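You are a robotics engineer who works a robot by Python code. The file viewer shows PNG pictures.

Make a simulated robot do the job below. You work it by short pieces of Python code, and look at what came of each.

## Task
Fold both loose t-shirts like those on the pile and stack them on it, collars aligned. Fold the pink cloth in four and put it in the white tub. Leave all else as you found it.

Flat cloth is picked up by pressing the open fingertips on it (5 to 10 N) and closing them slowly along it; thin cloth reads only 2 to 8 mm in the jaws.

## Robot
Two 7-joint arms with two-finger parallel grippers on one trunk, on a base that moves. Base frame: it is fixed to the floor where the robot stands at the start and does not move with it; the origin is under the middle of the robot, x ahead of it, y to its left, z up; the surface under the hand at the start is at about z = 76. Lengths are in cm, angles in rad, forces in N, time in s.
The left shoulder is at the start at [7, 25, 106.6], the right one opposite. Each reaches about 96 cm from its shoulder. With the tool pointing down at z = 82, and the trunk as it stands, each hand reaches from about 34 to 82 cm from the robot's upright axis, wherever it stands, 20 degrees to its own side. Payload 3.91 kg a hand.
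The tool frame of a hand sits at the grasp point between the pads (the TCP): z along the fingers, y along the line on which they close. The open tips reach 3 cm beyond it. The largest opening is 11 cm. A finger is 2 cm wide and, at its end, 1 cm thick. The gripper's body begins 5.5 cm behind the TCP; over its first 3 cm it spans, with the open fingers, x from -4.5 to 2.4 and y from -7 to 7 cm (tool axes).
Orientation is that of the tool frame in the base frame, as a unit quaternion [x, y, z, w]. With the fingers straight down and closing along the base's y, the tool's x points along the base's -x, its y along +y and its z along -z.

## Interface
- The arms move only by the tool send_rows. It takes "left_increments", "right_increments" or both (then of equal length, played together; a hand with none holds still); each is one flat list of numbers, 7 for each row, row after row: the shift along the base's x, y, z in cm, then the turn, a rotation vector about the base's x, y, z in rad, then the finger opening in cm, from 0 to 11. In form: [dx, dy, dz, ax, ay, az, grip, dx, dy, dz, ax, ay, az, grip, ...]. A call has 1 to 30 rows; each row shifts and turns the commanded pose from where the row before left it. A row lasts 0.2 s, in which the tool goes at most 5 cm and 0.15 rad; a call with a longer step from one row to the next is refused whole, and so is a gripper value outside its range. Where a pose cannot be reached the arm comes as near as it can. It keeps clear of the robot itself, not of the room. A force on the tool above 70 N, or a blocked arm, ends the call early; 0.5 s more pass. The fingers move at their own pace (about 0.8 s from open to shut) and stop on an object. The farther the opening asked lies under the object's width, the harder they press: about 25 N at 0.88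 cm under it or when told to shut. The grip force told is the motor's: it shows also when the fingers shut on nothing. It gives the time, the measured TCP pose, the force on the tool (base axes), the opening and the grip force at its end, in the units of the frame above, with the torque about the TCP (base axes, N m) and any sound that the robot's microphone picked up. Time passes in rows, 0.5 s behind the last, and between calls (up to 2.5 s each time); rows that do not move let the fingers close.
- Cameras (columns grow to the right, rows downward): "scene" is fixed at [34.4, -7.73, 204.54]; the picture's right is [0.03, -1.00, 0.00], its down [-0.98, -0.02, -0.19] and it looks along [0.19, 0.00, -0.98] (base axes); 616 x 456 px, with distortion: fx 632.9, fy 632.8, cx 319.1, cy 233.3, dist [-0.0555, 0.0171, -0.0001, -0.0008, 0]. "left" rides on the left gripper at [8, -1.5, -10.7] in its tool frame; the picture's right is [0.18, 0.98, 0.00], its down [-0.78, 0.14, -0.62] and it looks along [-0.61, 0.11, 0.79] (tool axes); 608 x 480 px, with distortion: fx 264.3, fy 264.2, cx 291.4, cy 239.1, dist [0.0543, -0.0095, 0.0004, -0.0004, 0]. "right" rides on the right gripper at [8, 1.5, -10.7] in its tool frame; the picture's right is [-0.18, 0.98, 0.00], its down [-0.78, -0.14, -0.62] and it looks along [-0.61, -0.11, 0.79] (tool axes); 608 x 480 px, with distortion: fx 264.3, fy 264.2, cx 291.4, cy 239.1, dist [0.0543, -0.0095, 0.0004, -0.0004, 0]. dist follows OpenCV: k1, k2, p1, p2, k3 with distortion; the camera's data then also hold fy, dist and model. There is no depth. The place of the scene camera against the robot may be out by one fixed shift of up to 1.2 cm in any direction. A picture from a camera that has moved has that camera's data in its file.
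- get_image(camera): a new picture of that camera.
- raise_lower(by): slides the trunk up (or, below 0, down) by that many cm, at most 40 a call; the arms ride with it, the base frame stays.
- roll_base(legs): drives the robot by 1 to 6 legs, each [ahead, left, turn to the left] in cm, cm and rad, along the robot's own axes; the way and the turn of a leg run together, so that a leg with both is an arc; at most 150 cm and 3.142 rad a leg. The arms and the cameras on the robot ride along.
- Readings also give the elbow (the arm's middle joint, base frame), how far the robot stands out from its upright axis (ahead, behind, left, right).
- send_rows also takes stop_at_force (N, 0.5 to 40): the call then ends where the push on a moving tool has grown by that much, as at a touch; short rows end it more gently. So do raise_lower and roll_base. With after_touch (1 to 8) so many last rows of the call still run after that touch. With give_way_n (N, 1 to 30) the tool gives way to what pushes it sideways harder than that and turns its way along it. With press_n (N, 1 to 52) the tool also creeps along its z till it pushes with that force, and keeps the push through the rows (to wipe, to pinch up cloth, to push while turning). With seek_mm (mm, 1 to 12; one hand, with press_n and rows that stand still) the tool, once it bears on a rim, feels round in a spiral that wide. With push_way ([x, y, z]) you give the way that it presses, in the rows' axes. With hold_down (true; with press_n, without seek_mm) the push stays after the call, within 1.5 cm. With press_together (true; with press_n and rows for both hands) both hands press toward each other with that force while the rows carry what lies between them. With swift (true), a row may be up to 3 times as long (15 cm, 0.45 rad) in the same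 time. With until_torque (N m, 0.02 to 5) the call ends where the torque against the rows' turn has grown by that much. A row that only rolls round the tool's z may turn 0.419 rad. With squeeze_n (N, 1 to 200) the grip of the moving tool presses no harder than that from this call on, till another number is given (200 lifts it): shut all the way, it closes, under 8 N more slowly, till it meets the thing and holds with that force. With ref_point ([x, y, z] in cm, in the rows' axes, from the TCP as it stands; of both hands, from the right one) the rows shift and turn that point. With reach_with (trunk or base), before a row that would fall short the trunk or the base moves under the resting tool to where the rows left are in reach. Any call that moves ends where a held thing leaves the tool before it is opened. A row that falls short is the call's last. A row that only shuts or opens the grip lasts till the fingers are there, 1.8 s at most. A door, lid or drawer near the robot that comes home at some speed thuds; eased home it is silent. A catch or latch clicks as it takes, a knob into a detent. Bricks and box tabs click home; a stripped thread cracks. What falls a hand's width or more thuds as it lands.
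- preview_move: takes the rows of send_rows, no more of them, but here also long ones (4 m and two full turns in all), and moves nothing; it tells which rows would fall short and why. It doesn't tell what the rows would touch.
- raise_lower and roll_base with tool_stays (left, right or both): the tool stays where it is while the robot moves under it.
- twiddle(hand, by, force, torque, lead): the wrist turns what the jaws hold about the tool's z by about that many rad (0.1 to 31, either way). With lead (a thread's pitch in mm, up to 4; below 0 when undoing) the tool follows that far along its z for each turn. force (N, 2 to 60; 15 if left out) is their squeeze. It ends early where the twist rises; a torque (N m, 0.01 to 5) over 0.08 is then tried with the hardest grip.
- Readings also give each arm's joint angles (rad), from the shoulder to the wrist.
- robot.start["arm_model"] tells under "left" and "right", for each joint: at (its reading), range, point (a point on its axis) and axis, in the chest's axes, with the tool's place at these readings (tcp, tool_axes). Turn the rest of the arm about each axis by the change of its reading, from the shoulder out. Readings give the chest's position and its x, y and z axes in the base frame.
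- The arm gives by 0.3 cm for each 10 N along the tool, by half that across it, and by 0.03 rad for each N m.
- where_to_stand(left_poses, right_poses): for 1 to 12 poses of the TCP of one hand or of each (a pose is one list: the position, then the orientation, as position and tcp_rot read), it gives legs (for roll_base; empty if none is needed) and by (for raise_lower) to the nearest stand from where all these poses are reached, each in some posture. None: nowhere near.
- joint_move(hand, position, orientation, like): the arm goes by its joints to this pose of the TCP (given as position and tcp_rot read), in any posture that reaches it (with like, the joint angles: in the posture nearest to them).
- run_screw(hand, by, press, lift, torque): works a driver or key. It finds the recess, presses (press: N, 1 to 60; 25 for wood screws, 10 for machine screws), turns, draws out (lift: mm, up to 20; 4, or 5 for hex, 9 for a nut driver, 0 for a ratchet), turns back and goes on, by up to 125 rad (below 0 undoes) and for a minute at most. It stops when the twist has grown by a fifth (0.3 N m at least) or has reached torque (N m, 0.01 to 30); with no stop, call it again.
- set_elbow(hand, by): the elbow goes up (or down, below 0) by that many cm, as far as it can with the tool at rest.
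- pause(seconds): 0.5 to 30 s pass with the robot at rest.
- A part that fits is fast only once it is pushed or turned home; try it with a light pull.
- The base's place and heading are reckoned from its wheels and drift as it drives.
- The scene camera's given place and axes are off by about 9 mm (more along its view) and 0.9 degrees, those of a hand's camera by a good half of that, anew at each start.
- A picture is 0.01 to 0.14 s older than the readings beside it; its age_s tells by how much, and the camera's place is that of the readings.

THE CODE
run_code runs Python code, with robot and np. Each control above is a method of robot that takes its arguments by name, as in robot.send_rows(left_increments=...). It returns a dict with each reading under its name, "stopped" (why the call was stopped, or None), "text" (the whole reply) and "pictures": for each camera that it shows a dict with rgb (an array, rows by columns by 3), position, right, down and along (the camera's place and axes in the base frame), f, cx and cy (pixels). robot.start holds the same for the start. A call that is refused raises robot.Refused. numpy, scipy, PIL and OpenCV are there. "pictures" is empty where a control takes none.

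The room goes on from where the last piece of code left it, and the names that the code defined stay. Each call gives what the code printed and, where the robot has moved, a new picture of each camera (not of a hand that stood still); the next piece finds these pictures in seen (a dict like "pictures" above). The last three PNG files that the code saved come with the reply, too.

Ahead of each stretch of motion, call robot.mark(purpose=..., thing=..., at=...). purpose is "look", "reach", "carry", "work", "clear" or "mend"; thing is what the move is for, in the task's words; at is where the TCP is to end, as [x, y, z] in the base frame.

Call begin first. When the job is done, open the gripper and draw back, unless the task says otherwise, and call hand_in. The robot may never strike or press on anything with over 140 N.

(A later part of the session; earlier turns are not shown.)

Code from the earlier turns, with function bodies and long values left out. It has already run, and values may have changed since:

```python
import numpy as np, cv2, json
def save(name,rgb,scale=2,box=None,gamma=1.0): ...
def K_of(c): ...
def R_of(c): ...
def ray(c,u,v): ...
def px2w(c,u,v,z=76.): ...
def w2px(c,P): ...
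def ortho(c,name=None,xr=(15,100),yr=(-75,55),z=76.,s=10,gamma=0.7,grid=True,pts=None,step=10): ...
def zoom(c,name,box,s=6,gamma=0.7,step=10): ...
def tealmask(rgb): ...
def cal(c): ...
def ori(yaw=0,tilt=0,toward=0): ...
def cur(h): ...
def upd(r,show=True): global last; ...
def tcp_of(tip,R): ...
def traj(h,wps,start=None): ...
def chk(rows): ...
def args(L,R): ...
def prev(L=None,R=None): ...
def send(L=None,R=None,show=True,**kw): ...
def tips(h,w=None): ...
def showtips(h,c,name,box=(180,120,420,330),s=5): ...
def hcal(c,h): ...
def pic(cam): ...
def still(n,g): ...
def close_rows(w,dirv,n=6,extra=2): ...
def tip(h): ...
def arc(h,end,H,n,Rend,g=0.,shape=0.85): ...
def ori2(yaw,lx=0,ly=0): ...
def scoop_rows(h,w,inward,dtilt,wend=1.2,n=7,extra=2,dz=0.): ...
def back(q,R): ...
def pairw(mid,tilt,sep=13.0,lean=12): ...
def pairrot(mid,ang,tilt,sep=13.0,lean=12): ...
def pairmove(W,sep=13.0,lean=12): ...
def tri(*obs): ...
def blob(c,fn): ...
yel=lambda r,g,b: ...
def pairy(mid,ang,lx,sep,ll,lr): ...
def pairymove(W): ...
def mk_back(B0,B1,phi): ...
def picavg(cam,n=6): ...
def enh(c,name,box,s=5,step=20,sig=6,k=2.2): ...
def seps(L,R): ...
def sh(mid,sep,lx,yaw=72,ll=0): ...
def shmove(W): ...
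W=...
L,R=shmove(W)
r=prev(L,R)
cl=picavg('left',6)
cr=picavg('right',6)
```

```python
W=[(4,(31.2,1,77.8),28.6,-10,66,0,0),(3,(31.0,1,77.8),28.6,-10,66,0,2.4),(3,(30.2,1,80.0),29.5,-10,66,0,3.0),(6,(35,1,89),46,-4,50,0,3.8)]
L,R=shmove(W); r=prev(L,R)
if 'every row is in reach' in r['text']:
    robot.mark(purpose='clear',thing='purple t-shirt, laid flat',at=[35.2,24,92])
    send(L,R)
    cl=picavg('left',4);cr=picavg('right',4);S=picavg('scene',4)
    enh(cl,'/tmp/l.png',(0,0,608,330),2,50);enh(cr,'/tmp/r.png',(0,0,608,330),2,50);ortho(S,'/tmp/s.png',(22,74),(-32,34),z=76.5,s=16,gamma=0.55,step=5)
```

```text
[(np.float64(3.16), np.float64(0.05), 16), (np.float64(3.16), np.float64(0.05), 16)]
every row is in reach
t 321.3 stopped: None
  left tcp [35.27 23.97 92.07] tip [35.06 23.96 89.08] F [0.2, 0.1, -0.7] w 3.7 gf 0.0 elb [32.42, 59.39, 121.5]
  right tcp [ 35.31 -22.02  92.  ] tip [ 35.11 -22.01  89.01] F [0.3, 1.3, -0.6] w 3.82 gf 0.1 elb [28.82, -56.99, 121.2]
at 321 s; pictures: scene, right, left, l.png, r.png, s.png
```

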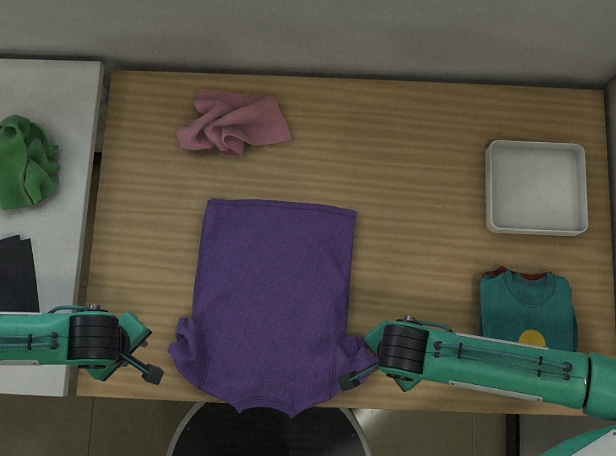

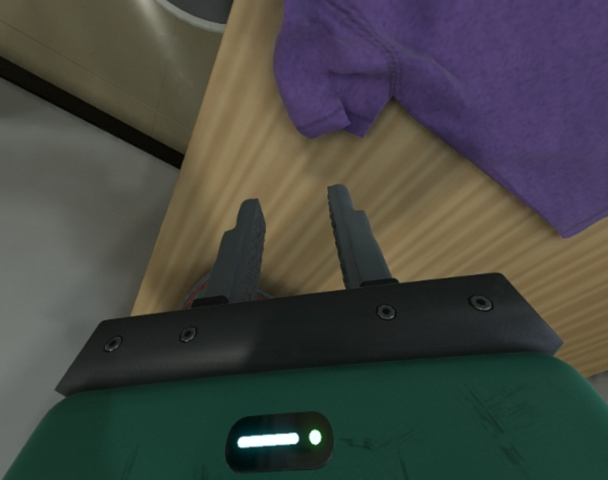

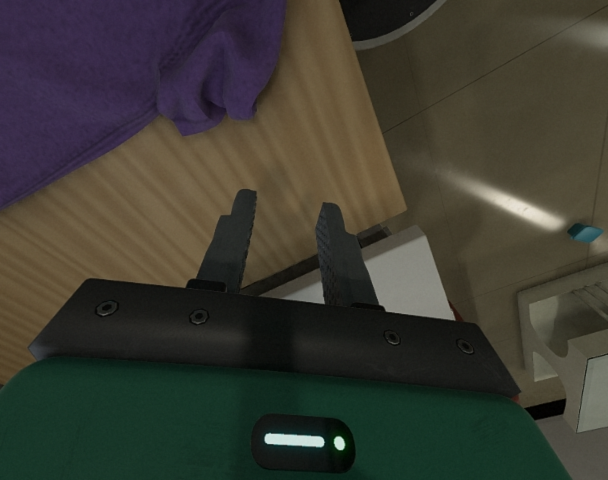

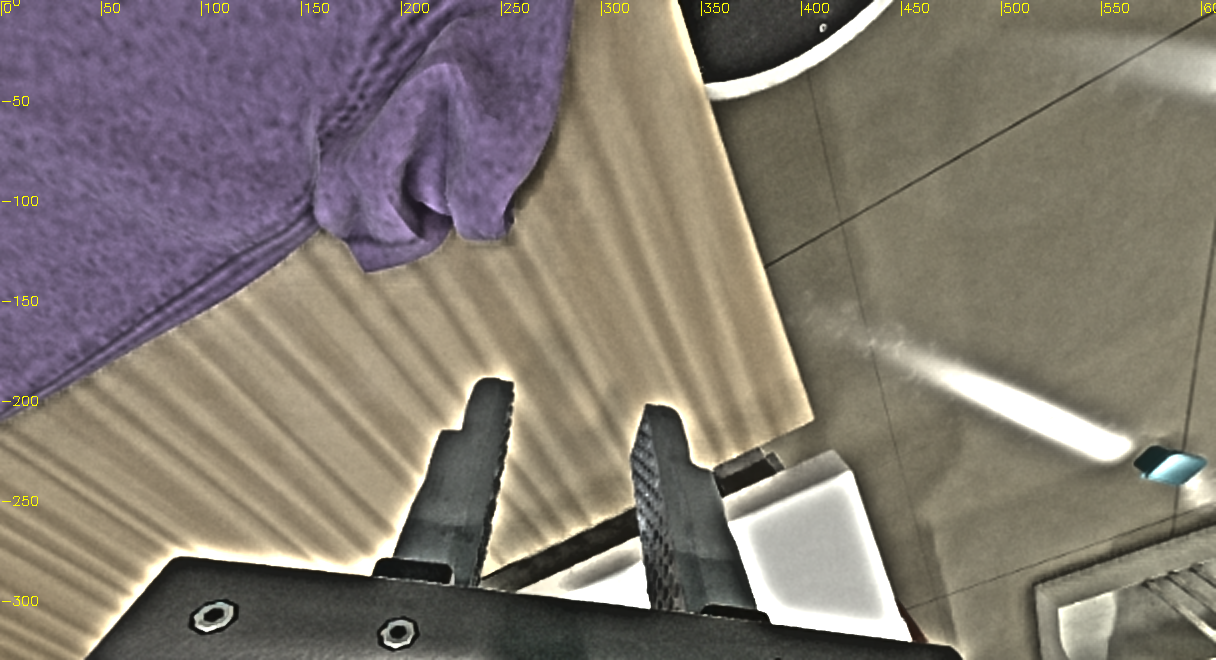

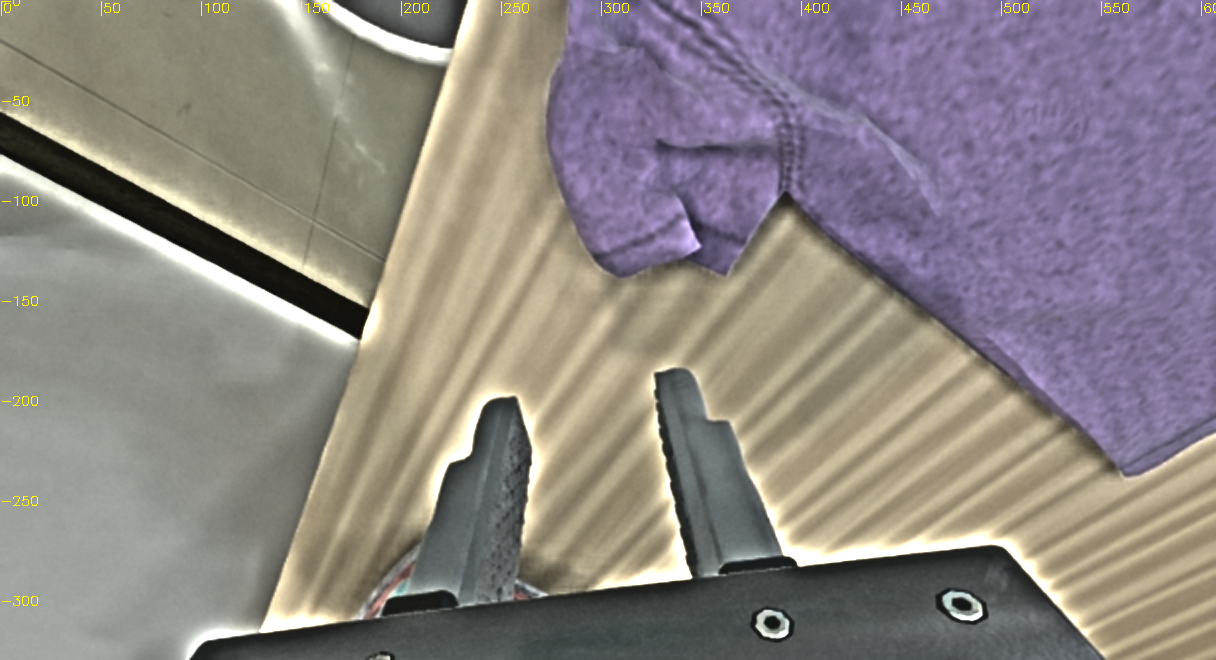

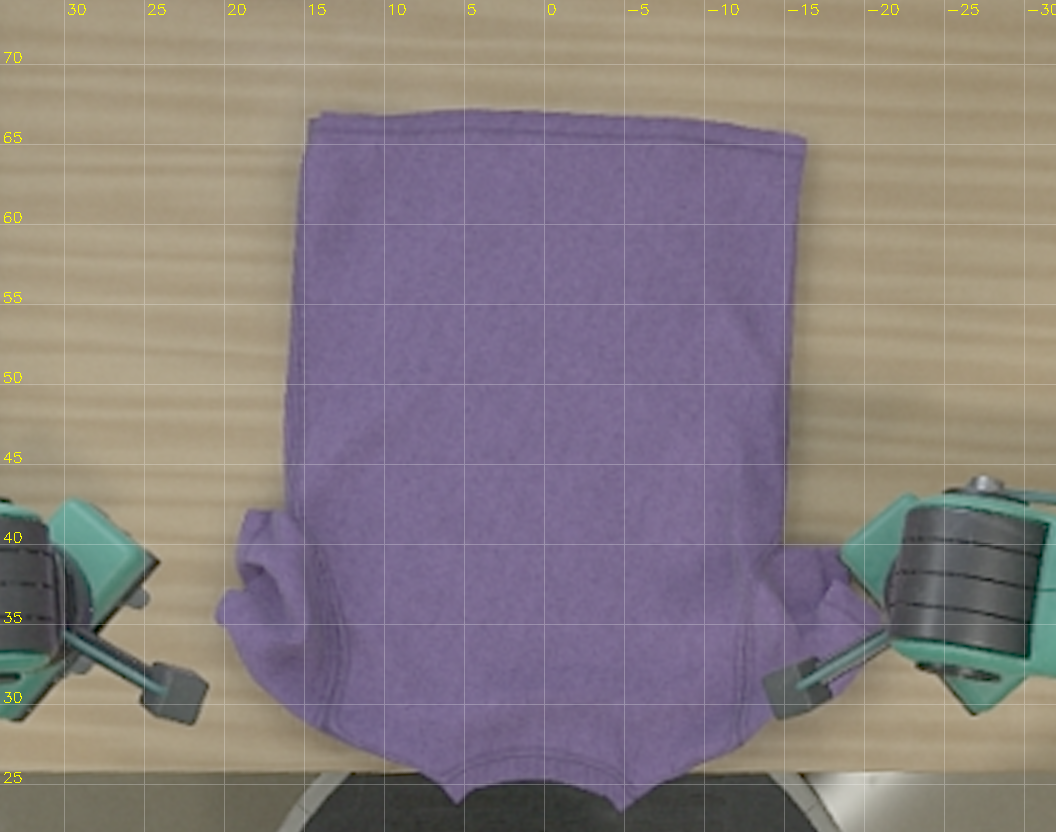

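```python
print(px2w(cr,563,238,76.3).round(1), px2w(cr,362,137,76.3).round(1), px2w(cr,310,137,76.8).round(1), px2w(cr,392,96,76.3).round(1))
print(px2w(cl,183,136,76.3).round(1), px2w(cl,250,120,77).round(1), px2w(cl,160,114,76.3).round(1),px2w(cl,2,210,76.3).round(1))
def outline(S,z=76.4,xr=(20,80),yr=(-35,35),s=10,col='purple'):
    a=ortho(S,None,xr,yr,z=z,s=s,gamma=1,grid=False).astype(float)
    a=cv2.GaussianBlur(a,(0,0),1.2)
    m=(a[...,2]-a[...,1]>0.08*a.mean(2))&(a[...,2]>a[...,0]) if col=='purple' else ((a[...,0]-a[...,1]>0.2*a.mean(2))&(a[...,2]>0.85*a[...,1]))
    n,lab,st,_=cv2.connectedComponentsWithStats(m.astype(np.uint8)); m=lab==(1+np.argmax(st[1:,4]))
    return m,(lambda r:xr[1]-r/s),(lambda c:yr[1]-c/s)
def rowsum(S,xs,**k):
    m,X,Y=outline(S,**k); xr=k.get('xr',(20,80)); s=k.get('s',10)
    for x in xs:
        c=np.where(m[int((xr[1]-x)*s)])[0]
        if len(c): print('x',x,'y',round(Y(c[0]),1),round(Y(c[-1]+1),1),'mid',round((Y(c[0])+Y(c[-1]+1))/2,1),'w',round((c[-1]+1-c[0])/s,1))
def colsum(S,ys,**k):
    m,X,Y=outline(S,**k); yr=k.get('yr',(-35,35)); s=k.get('s',10)
    for y in ys:
        c=np.where(m[:,int((yr[1]-y)*s)])[0]
        if len(c): print('y',y,'x',round(X(c[-1]+1),1),round(X(c[0]),1))
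rowsum(S,[64.5,63,60,55,50,45]); colsum(S,[13,10,7,5.5,0,-4.8,-7,-10,-14])
```

```text
[ 65.7 -16.3  76.3] [ 39.8 -18.6  76.3] [ 35.5 -20.9  76.8] [ 39.8 -14.6  76.3]
[42.4 18.6 76.3] [36.1 20.5 77. ] [42.8 16.2 76.3] [63.1 15.2 76.3]
x 64.5 y 14.9 -16.3 mid -0.7 w 31.2
x 63 y 15.2 -16.1 mid -0.5 w 31.3
x 60 y 15.4 -15.8 mid -0.2 w 31.2
x 55 y 15.7 -15.5 mid 0.1 w 31.2
x 50 y 16.0 -15.3 mid 0.4 w 31.3
x 45 y 16.2 -15.1 mid 0.5 w 31.3
y 13 x 27.8 66.9
y 10 x 26.6 66.7
y 7 x 24.8 67.0
y 5.5 x 23.5 67.0
y 0 x 24.8 66.9
y -4.8 x 23.0 66.7
y -7 x 24.5 66.6
y -10 x 26.4 66.4
y -14 x 29.0 65.8
at 321 s; pictures: none, as the robot has not moved
```

```python
R0=ori2(0,0,0)
L=traj('left',[(9,(60,15,84),ori2(6,0,0),4.0),(4,(64.6,13.25,79.0),R0,4.0),(3,(64.6,13.25,76.9),R0,4.0)])
R=traj('right',[(9,(59,-15.5,84),ori2(-6,0,0),4.0),(4,(63.6,-14.5,79.0),R0,4.0),(3,(63.6,-14.5,76.9),R0,4.0)])
r=prev(L,R)
if 'every row is in reach' in r['text']:
    robot.mark(purpose='reach',thing='purple t-shirt, hem corners',at=[64.6,13.25,79.9])
    send(L,R)
    cl=picavg('left',3);cr=picavg('right',3)
    enh(cl,'/tmp/l.png',(130,60,450,320),3,20);enh(cr,'/tmp/r.png',(130,60,450,320),3,20)
```

```text
[(np.float64(4.0), np.float64(0.086), 16), (np.float64(3.72), np.float64(0.086), 16)]
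every row is in reach
t 325.0 stopped: None
  left tcp [64.57 13.3  79.9 ] tip [64.55 13.32 76.9 ] F [0.1, -0.1, -0.2] w 3.98 gf 0.0 elb [45.79, 41.31, 114.91]
  right tcp [ 63.58 -14.5   79.93] tip [ 63.59 -14.51  76.93] F [0.3, 1.0, -0.3] w 4.1 gf 0.1 elb [43.61, -41.4, 115.59]
at 325 s; pictures: scene, right, left, l.png, r.png
```

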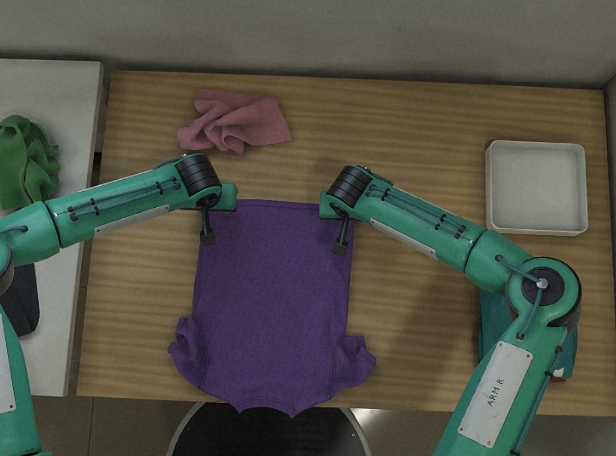

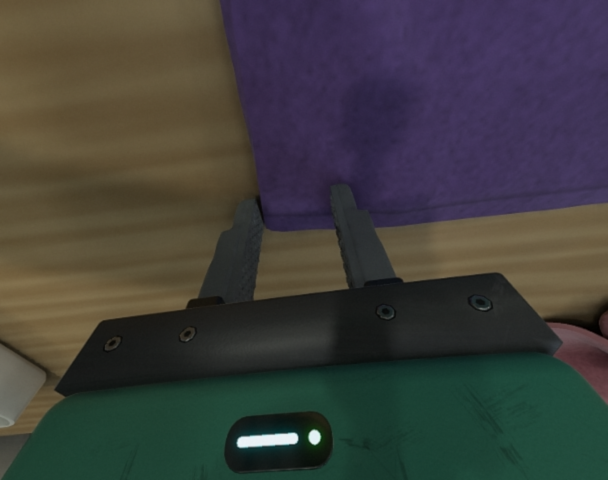

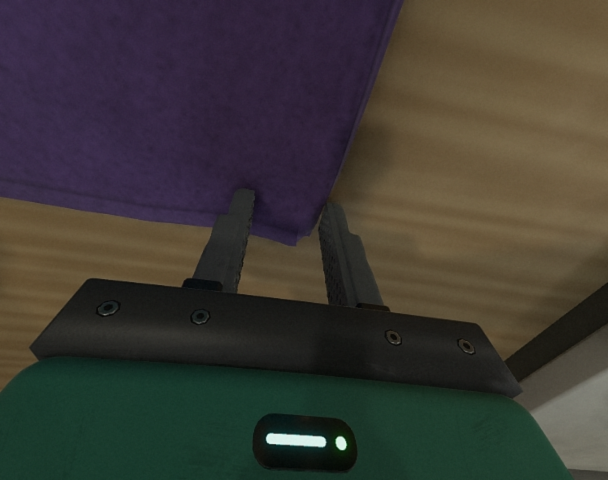

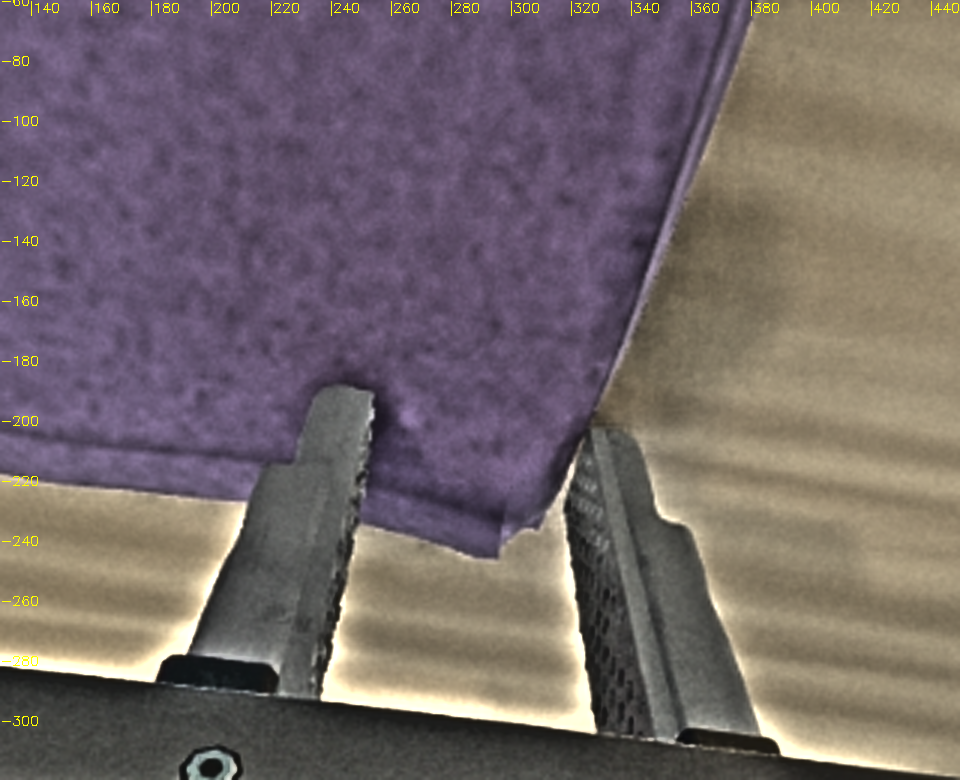

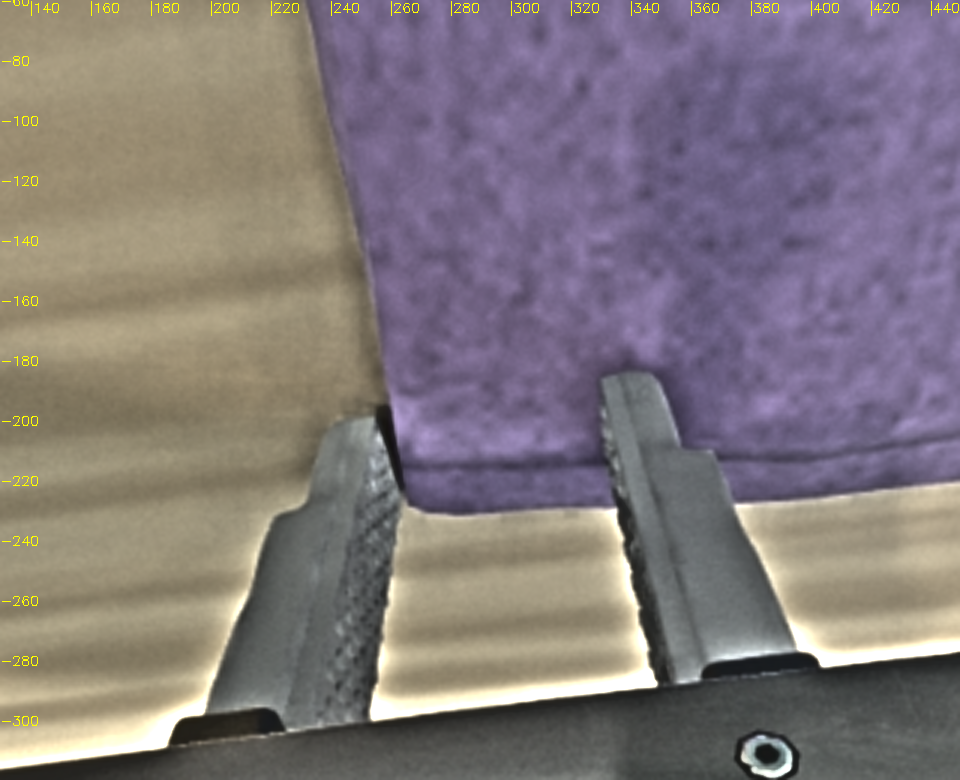

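```python
L=np.vstack([still(5,4.0),close_rows(4.0,(0,-1,0))]);R=np.vstack([still(5,4.0),close_rows(4.0,(0,1,0))])
robot.mark(purpose='reach',thing='purple t-shirt, pinch the hem corners',at=[64.6,11.5,79.3])
r=send(L,R,press_n=7)
cl=picavg('left',3);cr=picavg('right',3)
enh(cl,'/tmp/l.png',(130,60,450,320),3,20);enh(cr,'/tmp/r.png',(130,60,450,320),3,20)
```

```text
t 327.8 stopped: None
  left tcp [64.58 11.57 79.04] tip [64.59 11.57 76.04] F [-0.3, 1.9, 6.8] w 0.53 gf 4.7 elb [46.2, 39.9, 114.0]
  right tcp [ 63.63 -12.79  79.21] tip [ 63.65 -12.8   76.21] F [0.1, -1.0, 7.3] w 0.48 gf 5.9 elb [44.2, -40.1, 114.8]
at 328 s; pictures: scene, right, left, l.png, r.png
```

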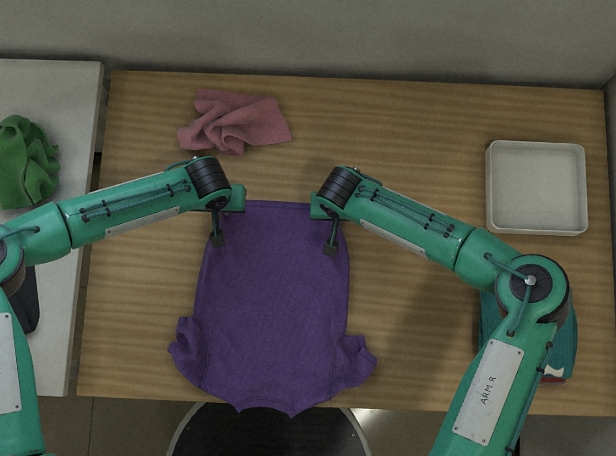

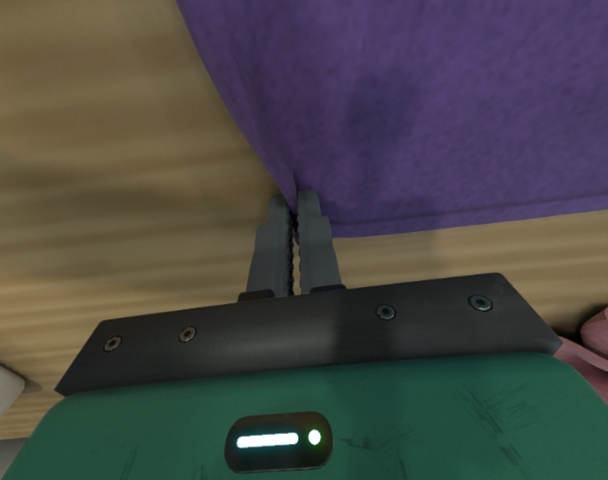

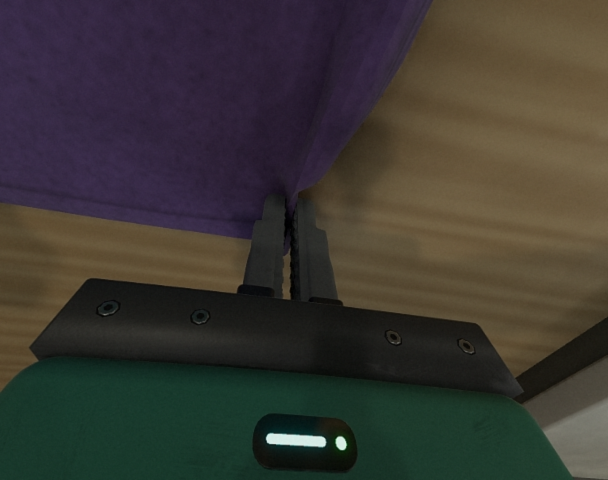

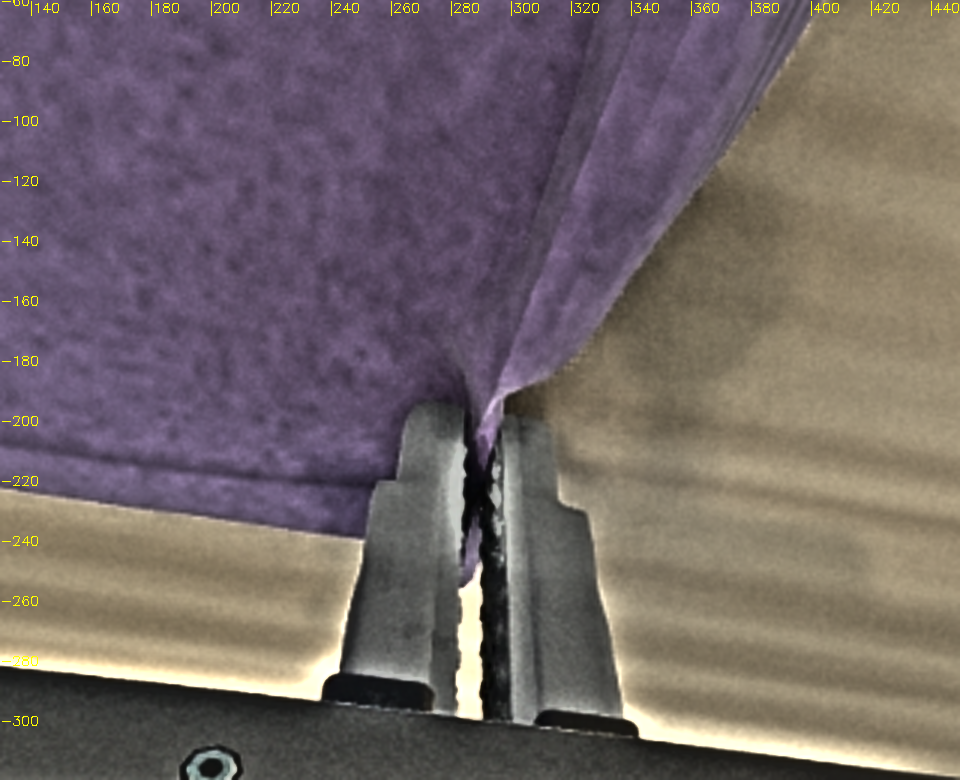

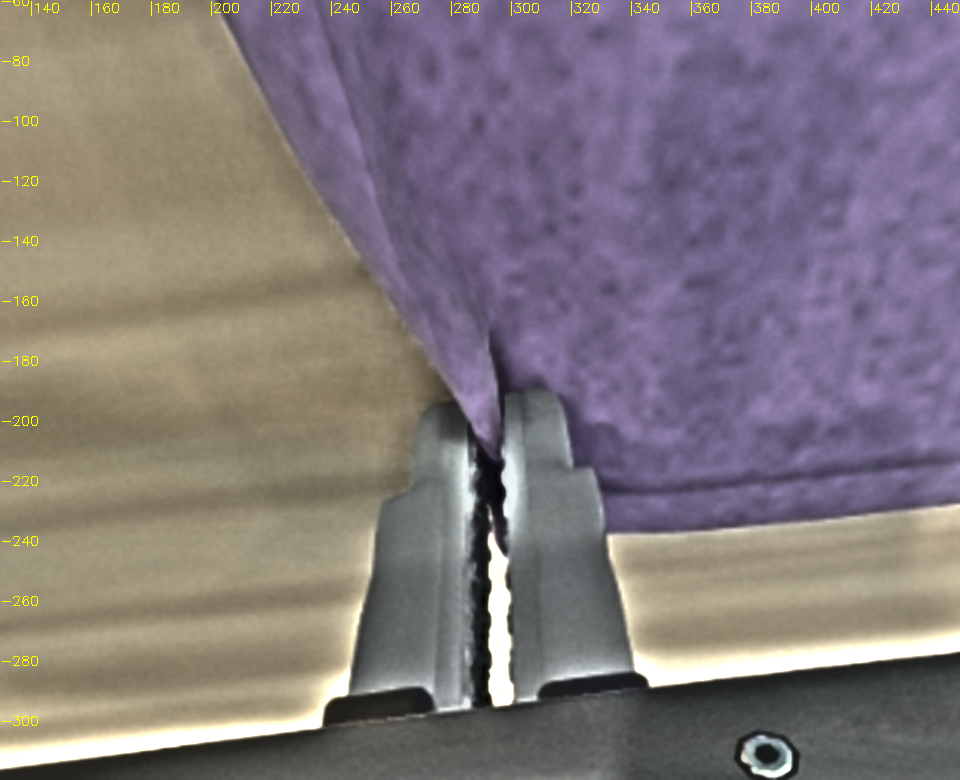

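```python
L=traj('left',[(3,(64.8,11.6,77.4),R0,0),(6,(69.0,11.9,77.4),R0,0),(3,None,None,0),(3,None,None,0),(12,None,None,0)])
R=traj('right',[(3,(63.9,-12.8,77.5),R0,0),(6,(68.4,-12.5,77.5),R0,0),(3,(68.4,-13.7,77.5),R0,2.8),(3,(68.0,-16.3,79.5),R0,3.6),(12,(44,3,90),ori2(0,0,12),4.0)])
r=prev(L,R)
if 'every row is in reach' in r['text']:
    robot.mark(purpose='work',thing='purple t-shirt, draw it fully onto the table',at=[69,11.9,80.4])
    send(L[:12],R[:12],show=False)
    robot.mark(purpose='reach',thing='purple t-shirt, left sleeve',at=[44,2.4,93])
    send(None,R[12:])
    cr=picavg('right',4);S=picavg('scene',4)
    enh(cr,'/tmp/r.png',(0,0,608,330),2,50);ortho(S,'/tmp/s.png',(22,76),(-32,34),z=76.5,s=16,gamma=0.55,step=5)
```

```text
[(np.float64(1.0), np.float64(0.001), 27), (np.float64(4.87), np.float64(0.017), 27)]
every row is in reach
t 334.3 stopped: None
  left tcp [69.04 11.83 80.09] tip [69.02 11.83 77.09] F [-0.3, -0.2, -0.2] w 0.46 gf 3.2 elb [46.79, 38.0, 113.81]
  right tcp [43.91  2.48 92.63] tip [43.91  3.1  89.69] F [0.2, 0.8, -0.4] w 3.89 gf 0.1 elb [45.6, -37.29, 120.21]
at 334 s; pictures: scene, right, left, r.png, s.png
```

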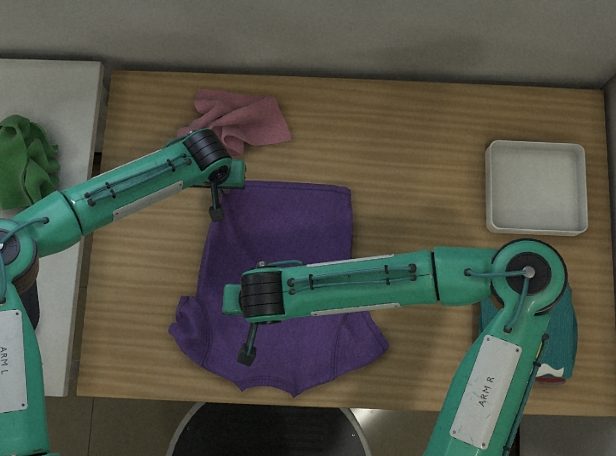

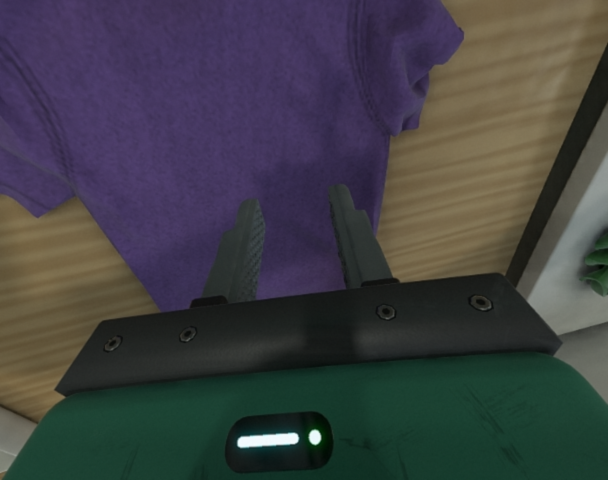

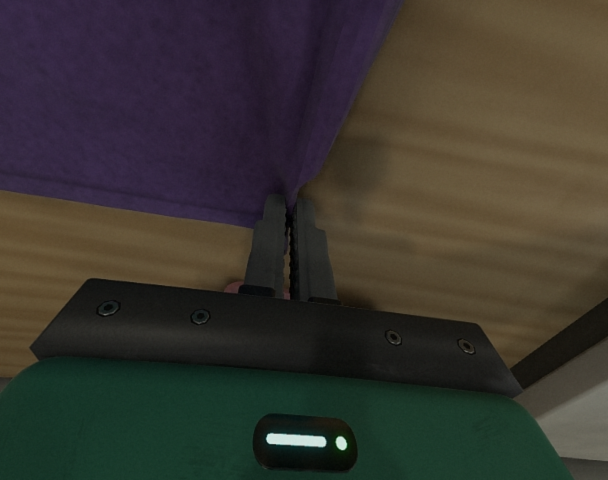

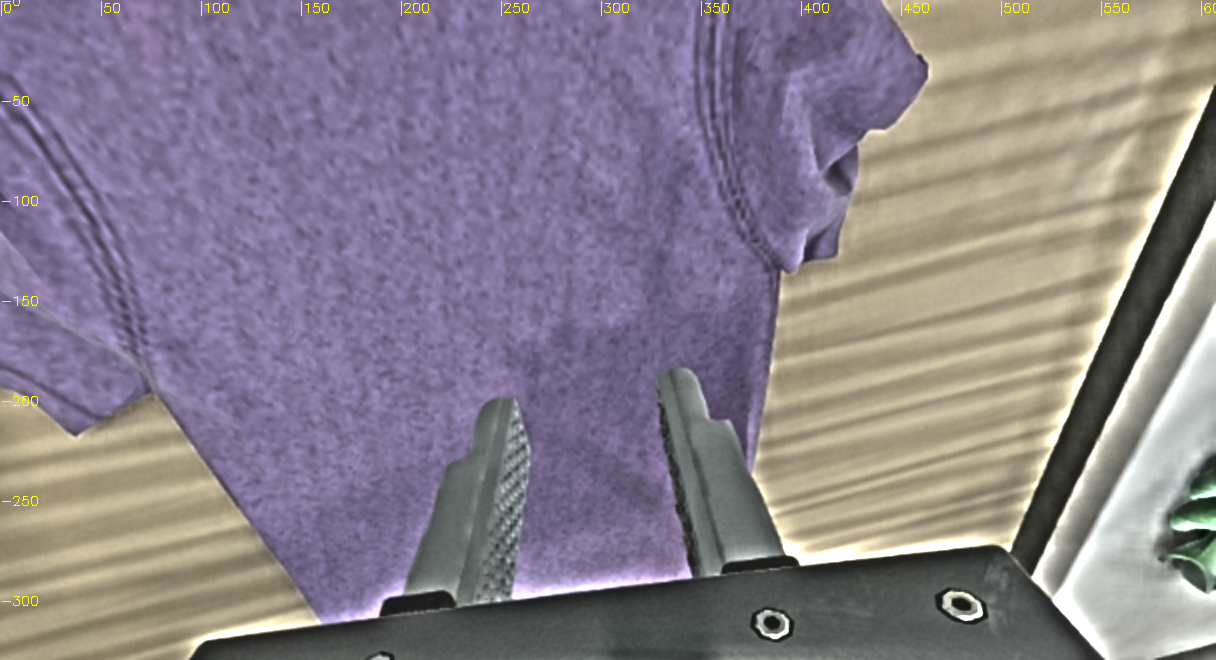

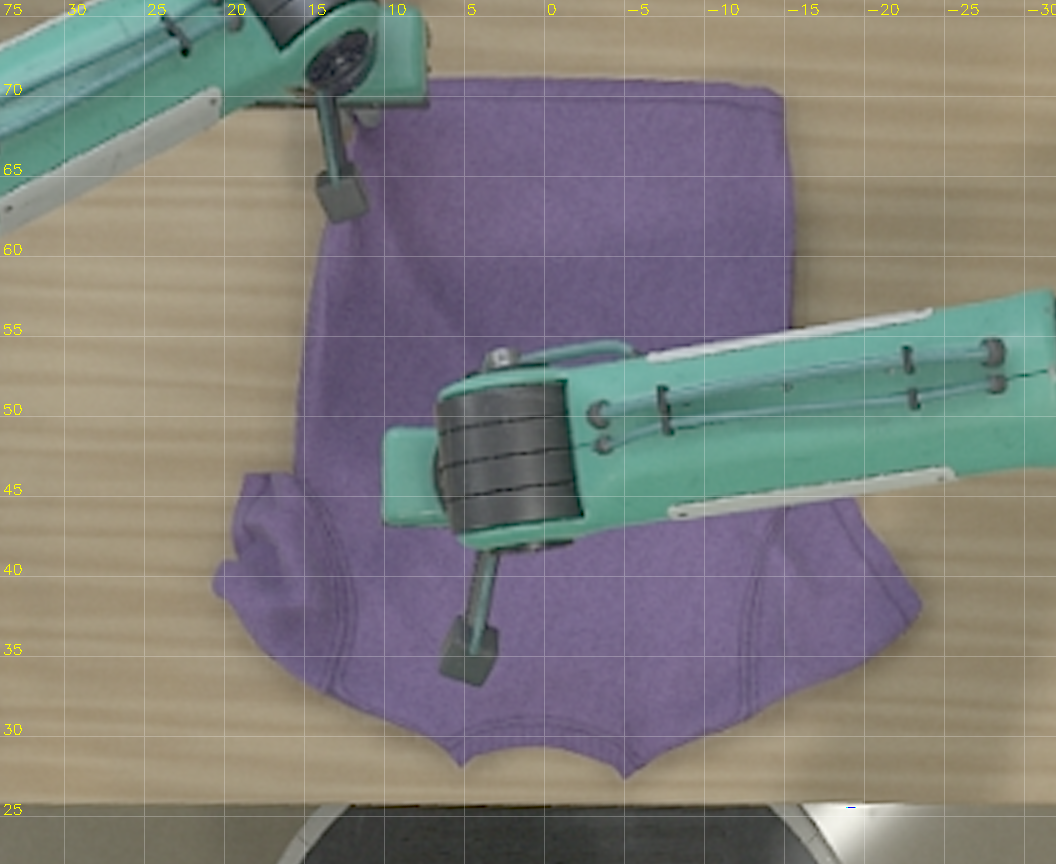

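```python
R=traj('right',[(8,(41.5,20.0,83),ori2(0,0,8),4.0)])
r=prev(None,R)
if 'every row is in reach' in r['text']:
    robot.mark(purpose='reach',thing='purple t-shirt, left sleeve',at=[41.5,19.6,86])
    send(None,R)
    cr0=cr;cr=picavg('right',6)
    enh(cr,'/tmp/r.png',(160,20,420,260),4,20); zoom(cr,'/tmp/r2.png',(160,20,420,260),4,0.55,0)
```

```text
[(np.float64(2.31), np.float64(0.009), 8)]
every row is in reach
t 336.6 stopped: None
  left tcp [69.02 11.88 80.05] tip [69.   11.87 77.05] F [-0.4, -0.3, -0.1] w 0.46 gf 3.7 elb [46.79, 38.0, 113.81]
  right tcp [41.56 19.61 85.99] tip [41.54 20.04 83.02] F [0.2, 0.8, -0.4] w 3.89 gf 0.1 elb [48.12, -18.08, 115.4]
at 337 s; pictures: scene, right, r.png, r2.png
```

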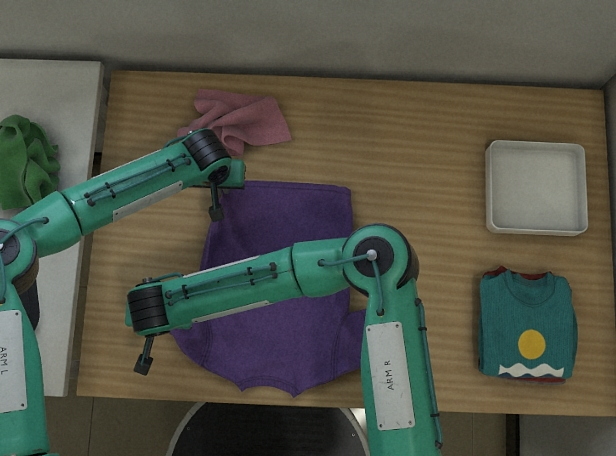

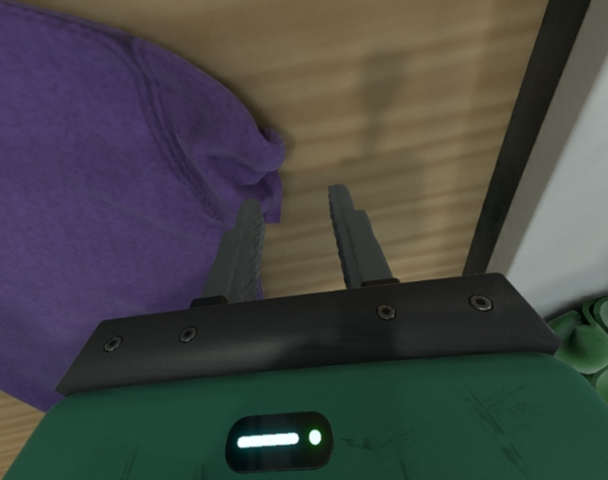

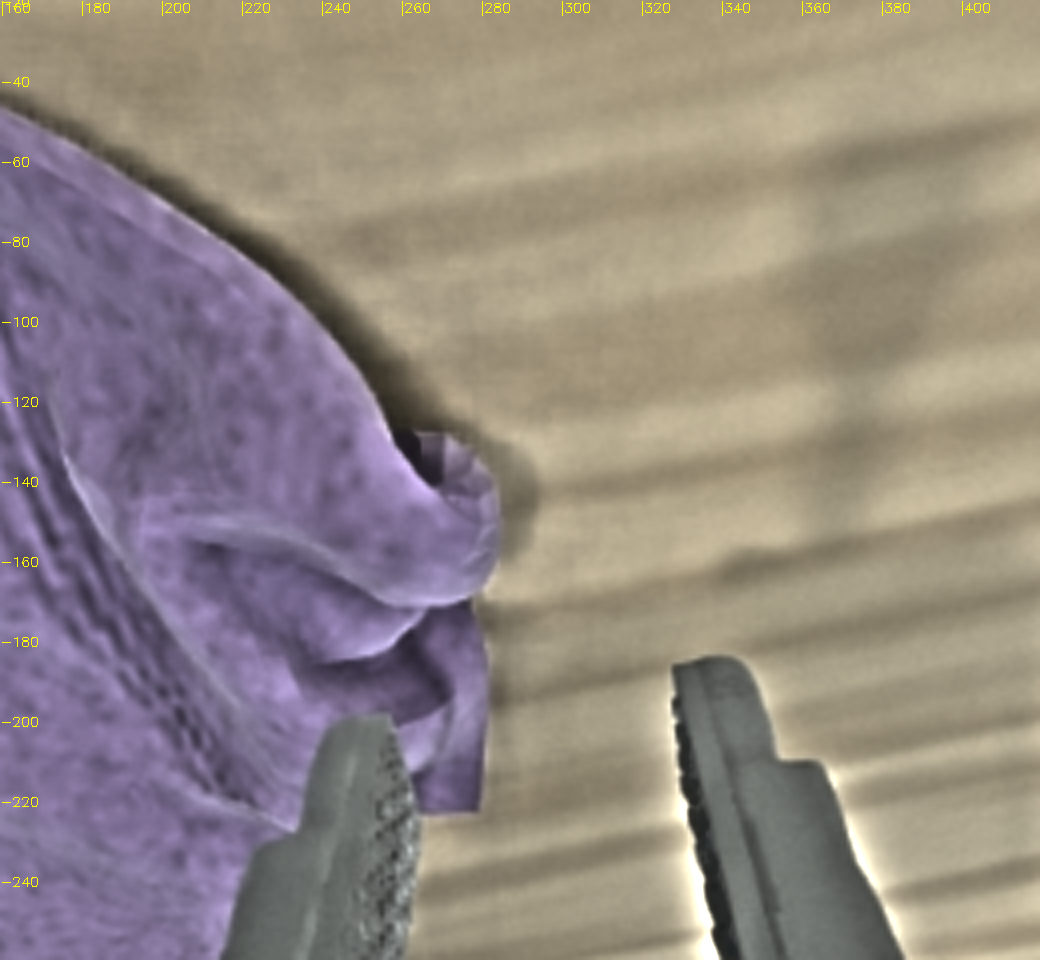

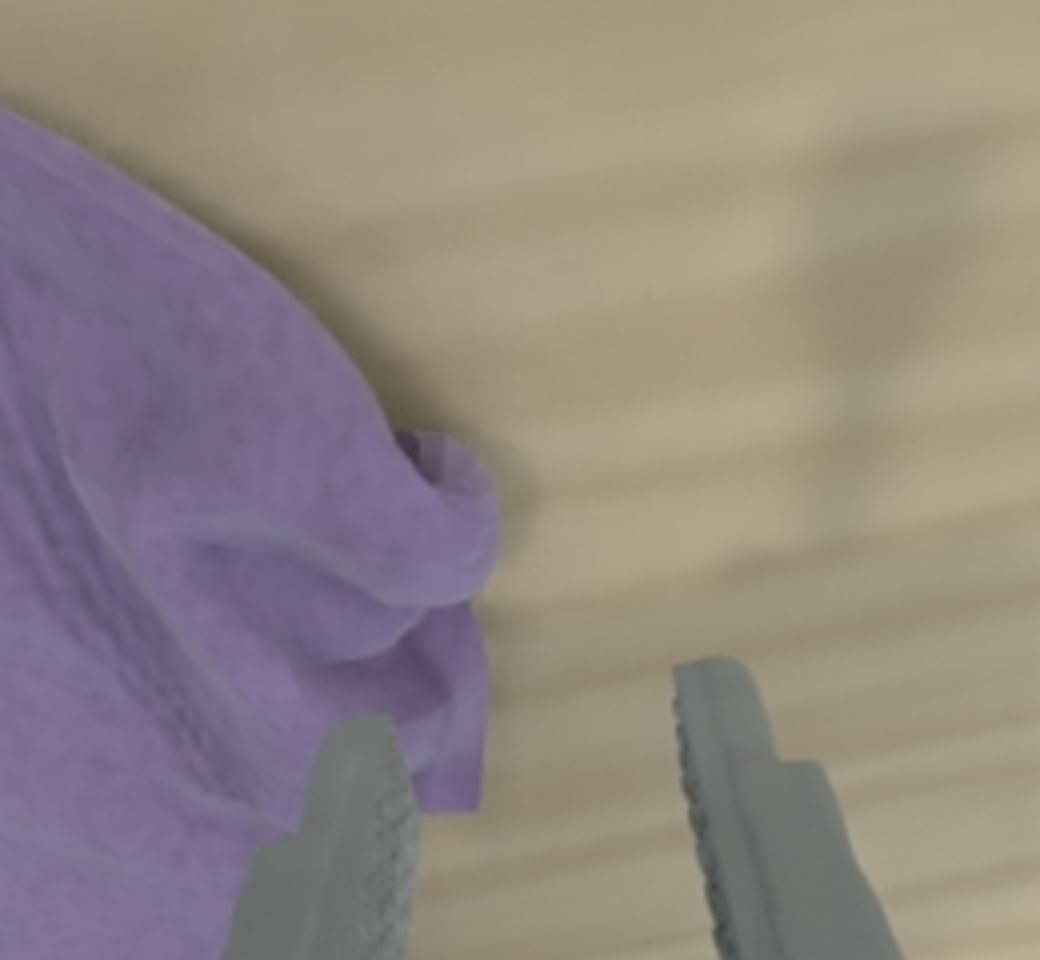

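```python
for z in (76.3,77.5,78.5): print(z,[px2w(cr,u,v,z).round(1)[:2].tolist() for u,v in [(283,150),(270,128),(270,170),(255,120),(279,221),(280,185),(200,150)]])
print(tri((cr0,463,35),(cr,281,140)),tri((cr0,440,63),(cr,266,170)),tri((cr0,417,127),(cr,279,221)))
```

```text
76.3 [[40.3, 20.3], [38.6, 19.7], [41.7, 19.0], [37.8, 18.8], [46.6, 18.7], [43.1, 19.5], [39.0, 14.3]]
77.5 [[39.9, 20.3], [38.3, 19.7], [41.2, 19.0], [37.6, 18.8], [45.8, 18.7], [42.5, 19.5], [38.7, 14.6]]
78.5 [[39.6, 20.2], [38.0, 19.7], [40.8, 19.0], [37.4, 18.8], [45.2, 18.8], [42.1, 19.5], [38.4, 14.9]]
(array([38.8, 20.2, 79.4]), [0.16, 0.16]) (array([40.5, 18.8, 79.1]), [0.03, 0.03]) (array([46.1, 18.7, 77. ]), [0.01, 0.01])
at 337 s; pictures: none, as the robot has not moved
```

```python
Rr=ori2(0,0,2)
R=traj('right',[(3,(39.5,19.0,80.3),Rr,3.8),(4,(39.3,18.9,77.0),Rr,3.8)])
r=prev(None,R)
if 'every row is in reach' in r['text']:
    robot.mark(purpose='reach',thing='purple t-shirt, pinch the left sleeve',at=[39.3,17.2,79.3])
    send(None,R,show=False)
    send(None,np.vstack([still(4,3.8),close_rows(3.8,(0,-1,0))]),press_n=7)
    cr=picavg('right',4)
    enh(cr,'/tmp/r.png',(130,40,450,300),3,20)
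```

```text
[(np.float64(1.36), np.float64(0.036), 7)]
every row is in reach
t 341.5 stopped: None
  left tcp [69.   11.93 80.06] tip [68.98 11.92 77.06] F [-0.4, -0.1, -0.2] w 0.46 gf 3.8 elb [46.79, 38.0, 113.81]
  right tcp [39.28 17.23 79.27] tip [39.28 17.33 76.27] F [0.6, 2.4, 6.3] w 0.43 gf 25.0 elb [47.5, -16.72, 112.39]
at 342 s; pictures: scene, right, r.png
```

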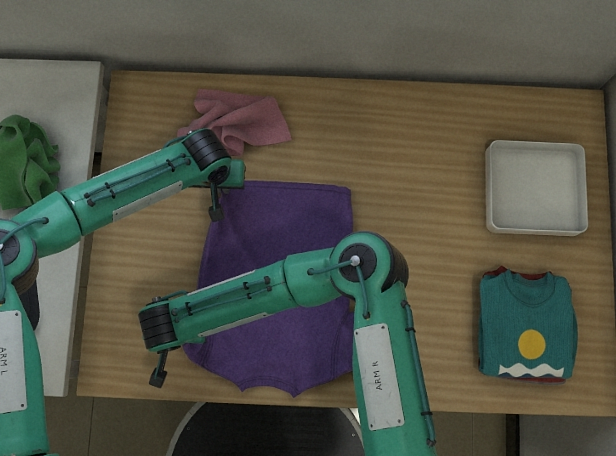

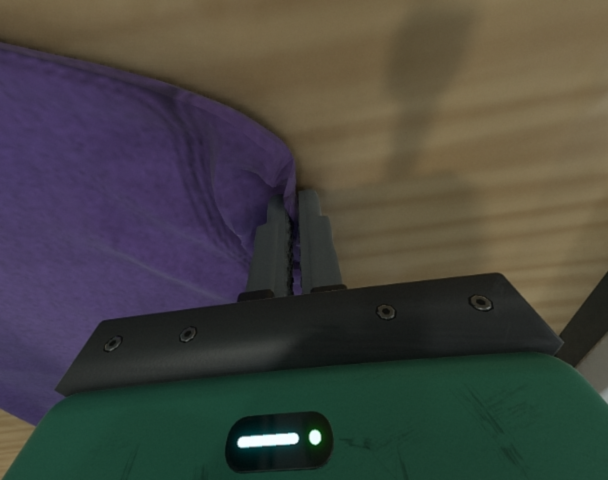

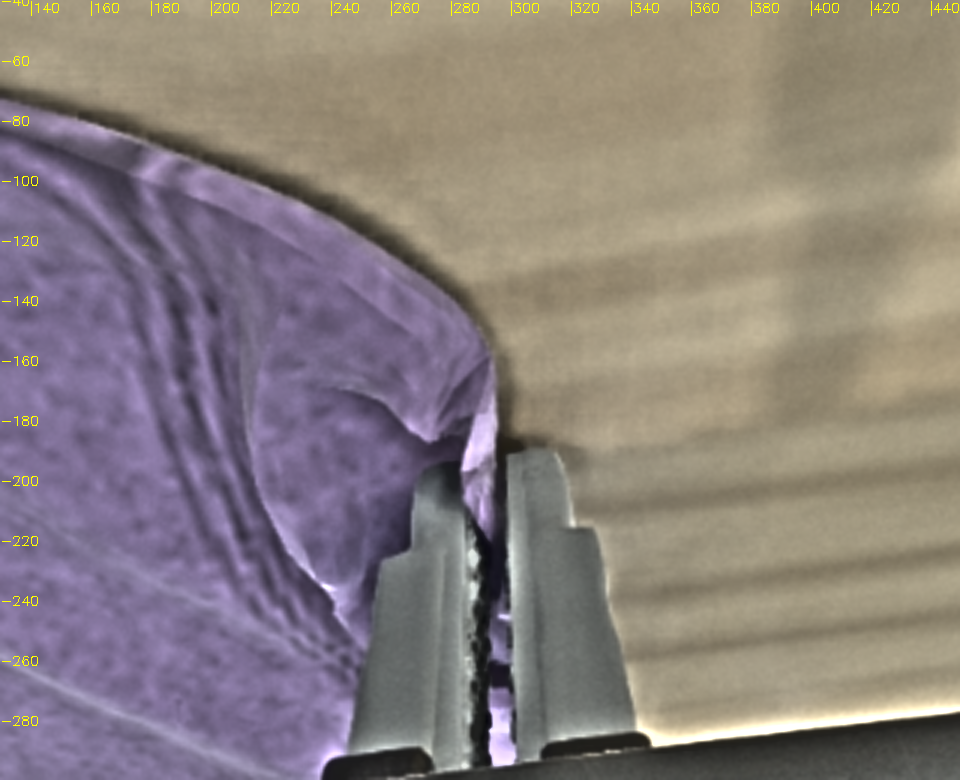

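```python
L=arc('left',(69.0,5.4,78.5),3.0,16,ori(0,40,90)); R=arc('right',(38.3,0.3,78.9),8.3,16,ori(0,40,90))
r=prev(L,R)
if 'every row is in reach' in r['text']:
    robot.mark(purpose='work',thing='purple t-shirt, fold the left side in',at=[38.3,-1.6,81.2])
    send(L,R)
    cl=picavg('left',3);cr=picavg('right',3);S=picavg('scene',4)
    enh(cl,'/tmp/l.png',(0,0,608,330),2,50);enh(cr,'/tmp/r.png',(0,0,608,330),2,50);ortho(S,'/tmp/s.png',(22,76),(-27,25),z=77,s=18,gamma=0.55,step=5)
    rowsum(S,[70,66,62,58,54,50,46,42,38,34,31],z=77)
```

```text
[(np.float64(0.82), np.float64(0.055), 16), (np.float64(1.9), np.float64(0.052), 16)]
every row is in reach
t 345.9 stopped: None
  left tcp [69.04  3.37 80.84] tip [69.06  5.3  78.55] F [-0.5, -0.2, -0.3] w 0.46 gf 3.4 elb [46.21, 16.3, 111.51]
  right tcp [38.31 -1.71 80.88] tip [38.32  0.23 78.59] F [0.6, 1.2, -1.2] w 0.43 gf 25.2 elb [37.6, -48.39, 109.21]
x 70 y -11.7 -14.4 mid -13.0 w 2.7
x 66 y -4.2 -15.2 mid -9.7 w 11.0
x 62 y 2.4 -15.5 mid -6.6 w 17.9
x 58 y 8.3 -15.4 mid -3.5 w 23.7
x 54 y 8.6 -15.4 mid -3.4 w 24.0
x 50 y 8.7 -15.3 mid -3.3 w 24.0
x 46 y 8.8 -15.3 mid -3.2 w 24.1
x 42 y 8.8 -9.4 mid -0.3 w 18.2
x 38 y 8.9 1.1 mid 5.0 w 7.8
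x 34 y 8.9 -9.0 mid -0.1 w 17.9
x 31 y 8.3 -8.3 mid 0.0 w 16.6
at 346 s; pictures: scene, right, left, l.png, r.png, s.png
```

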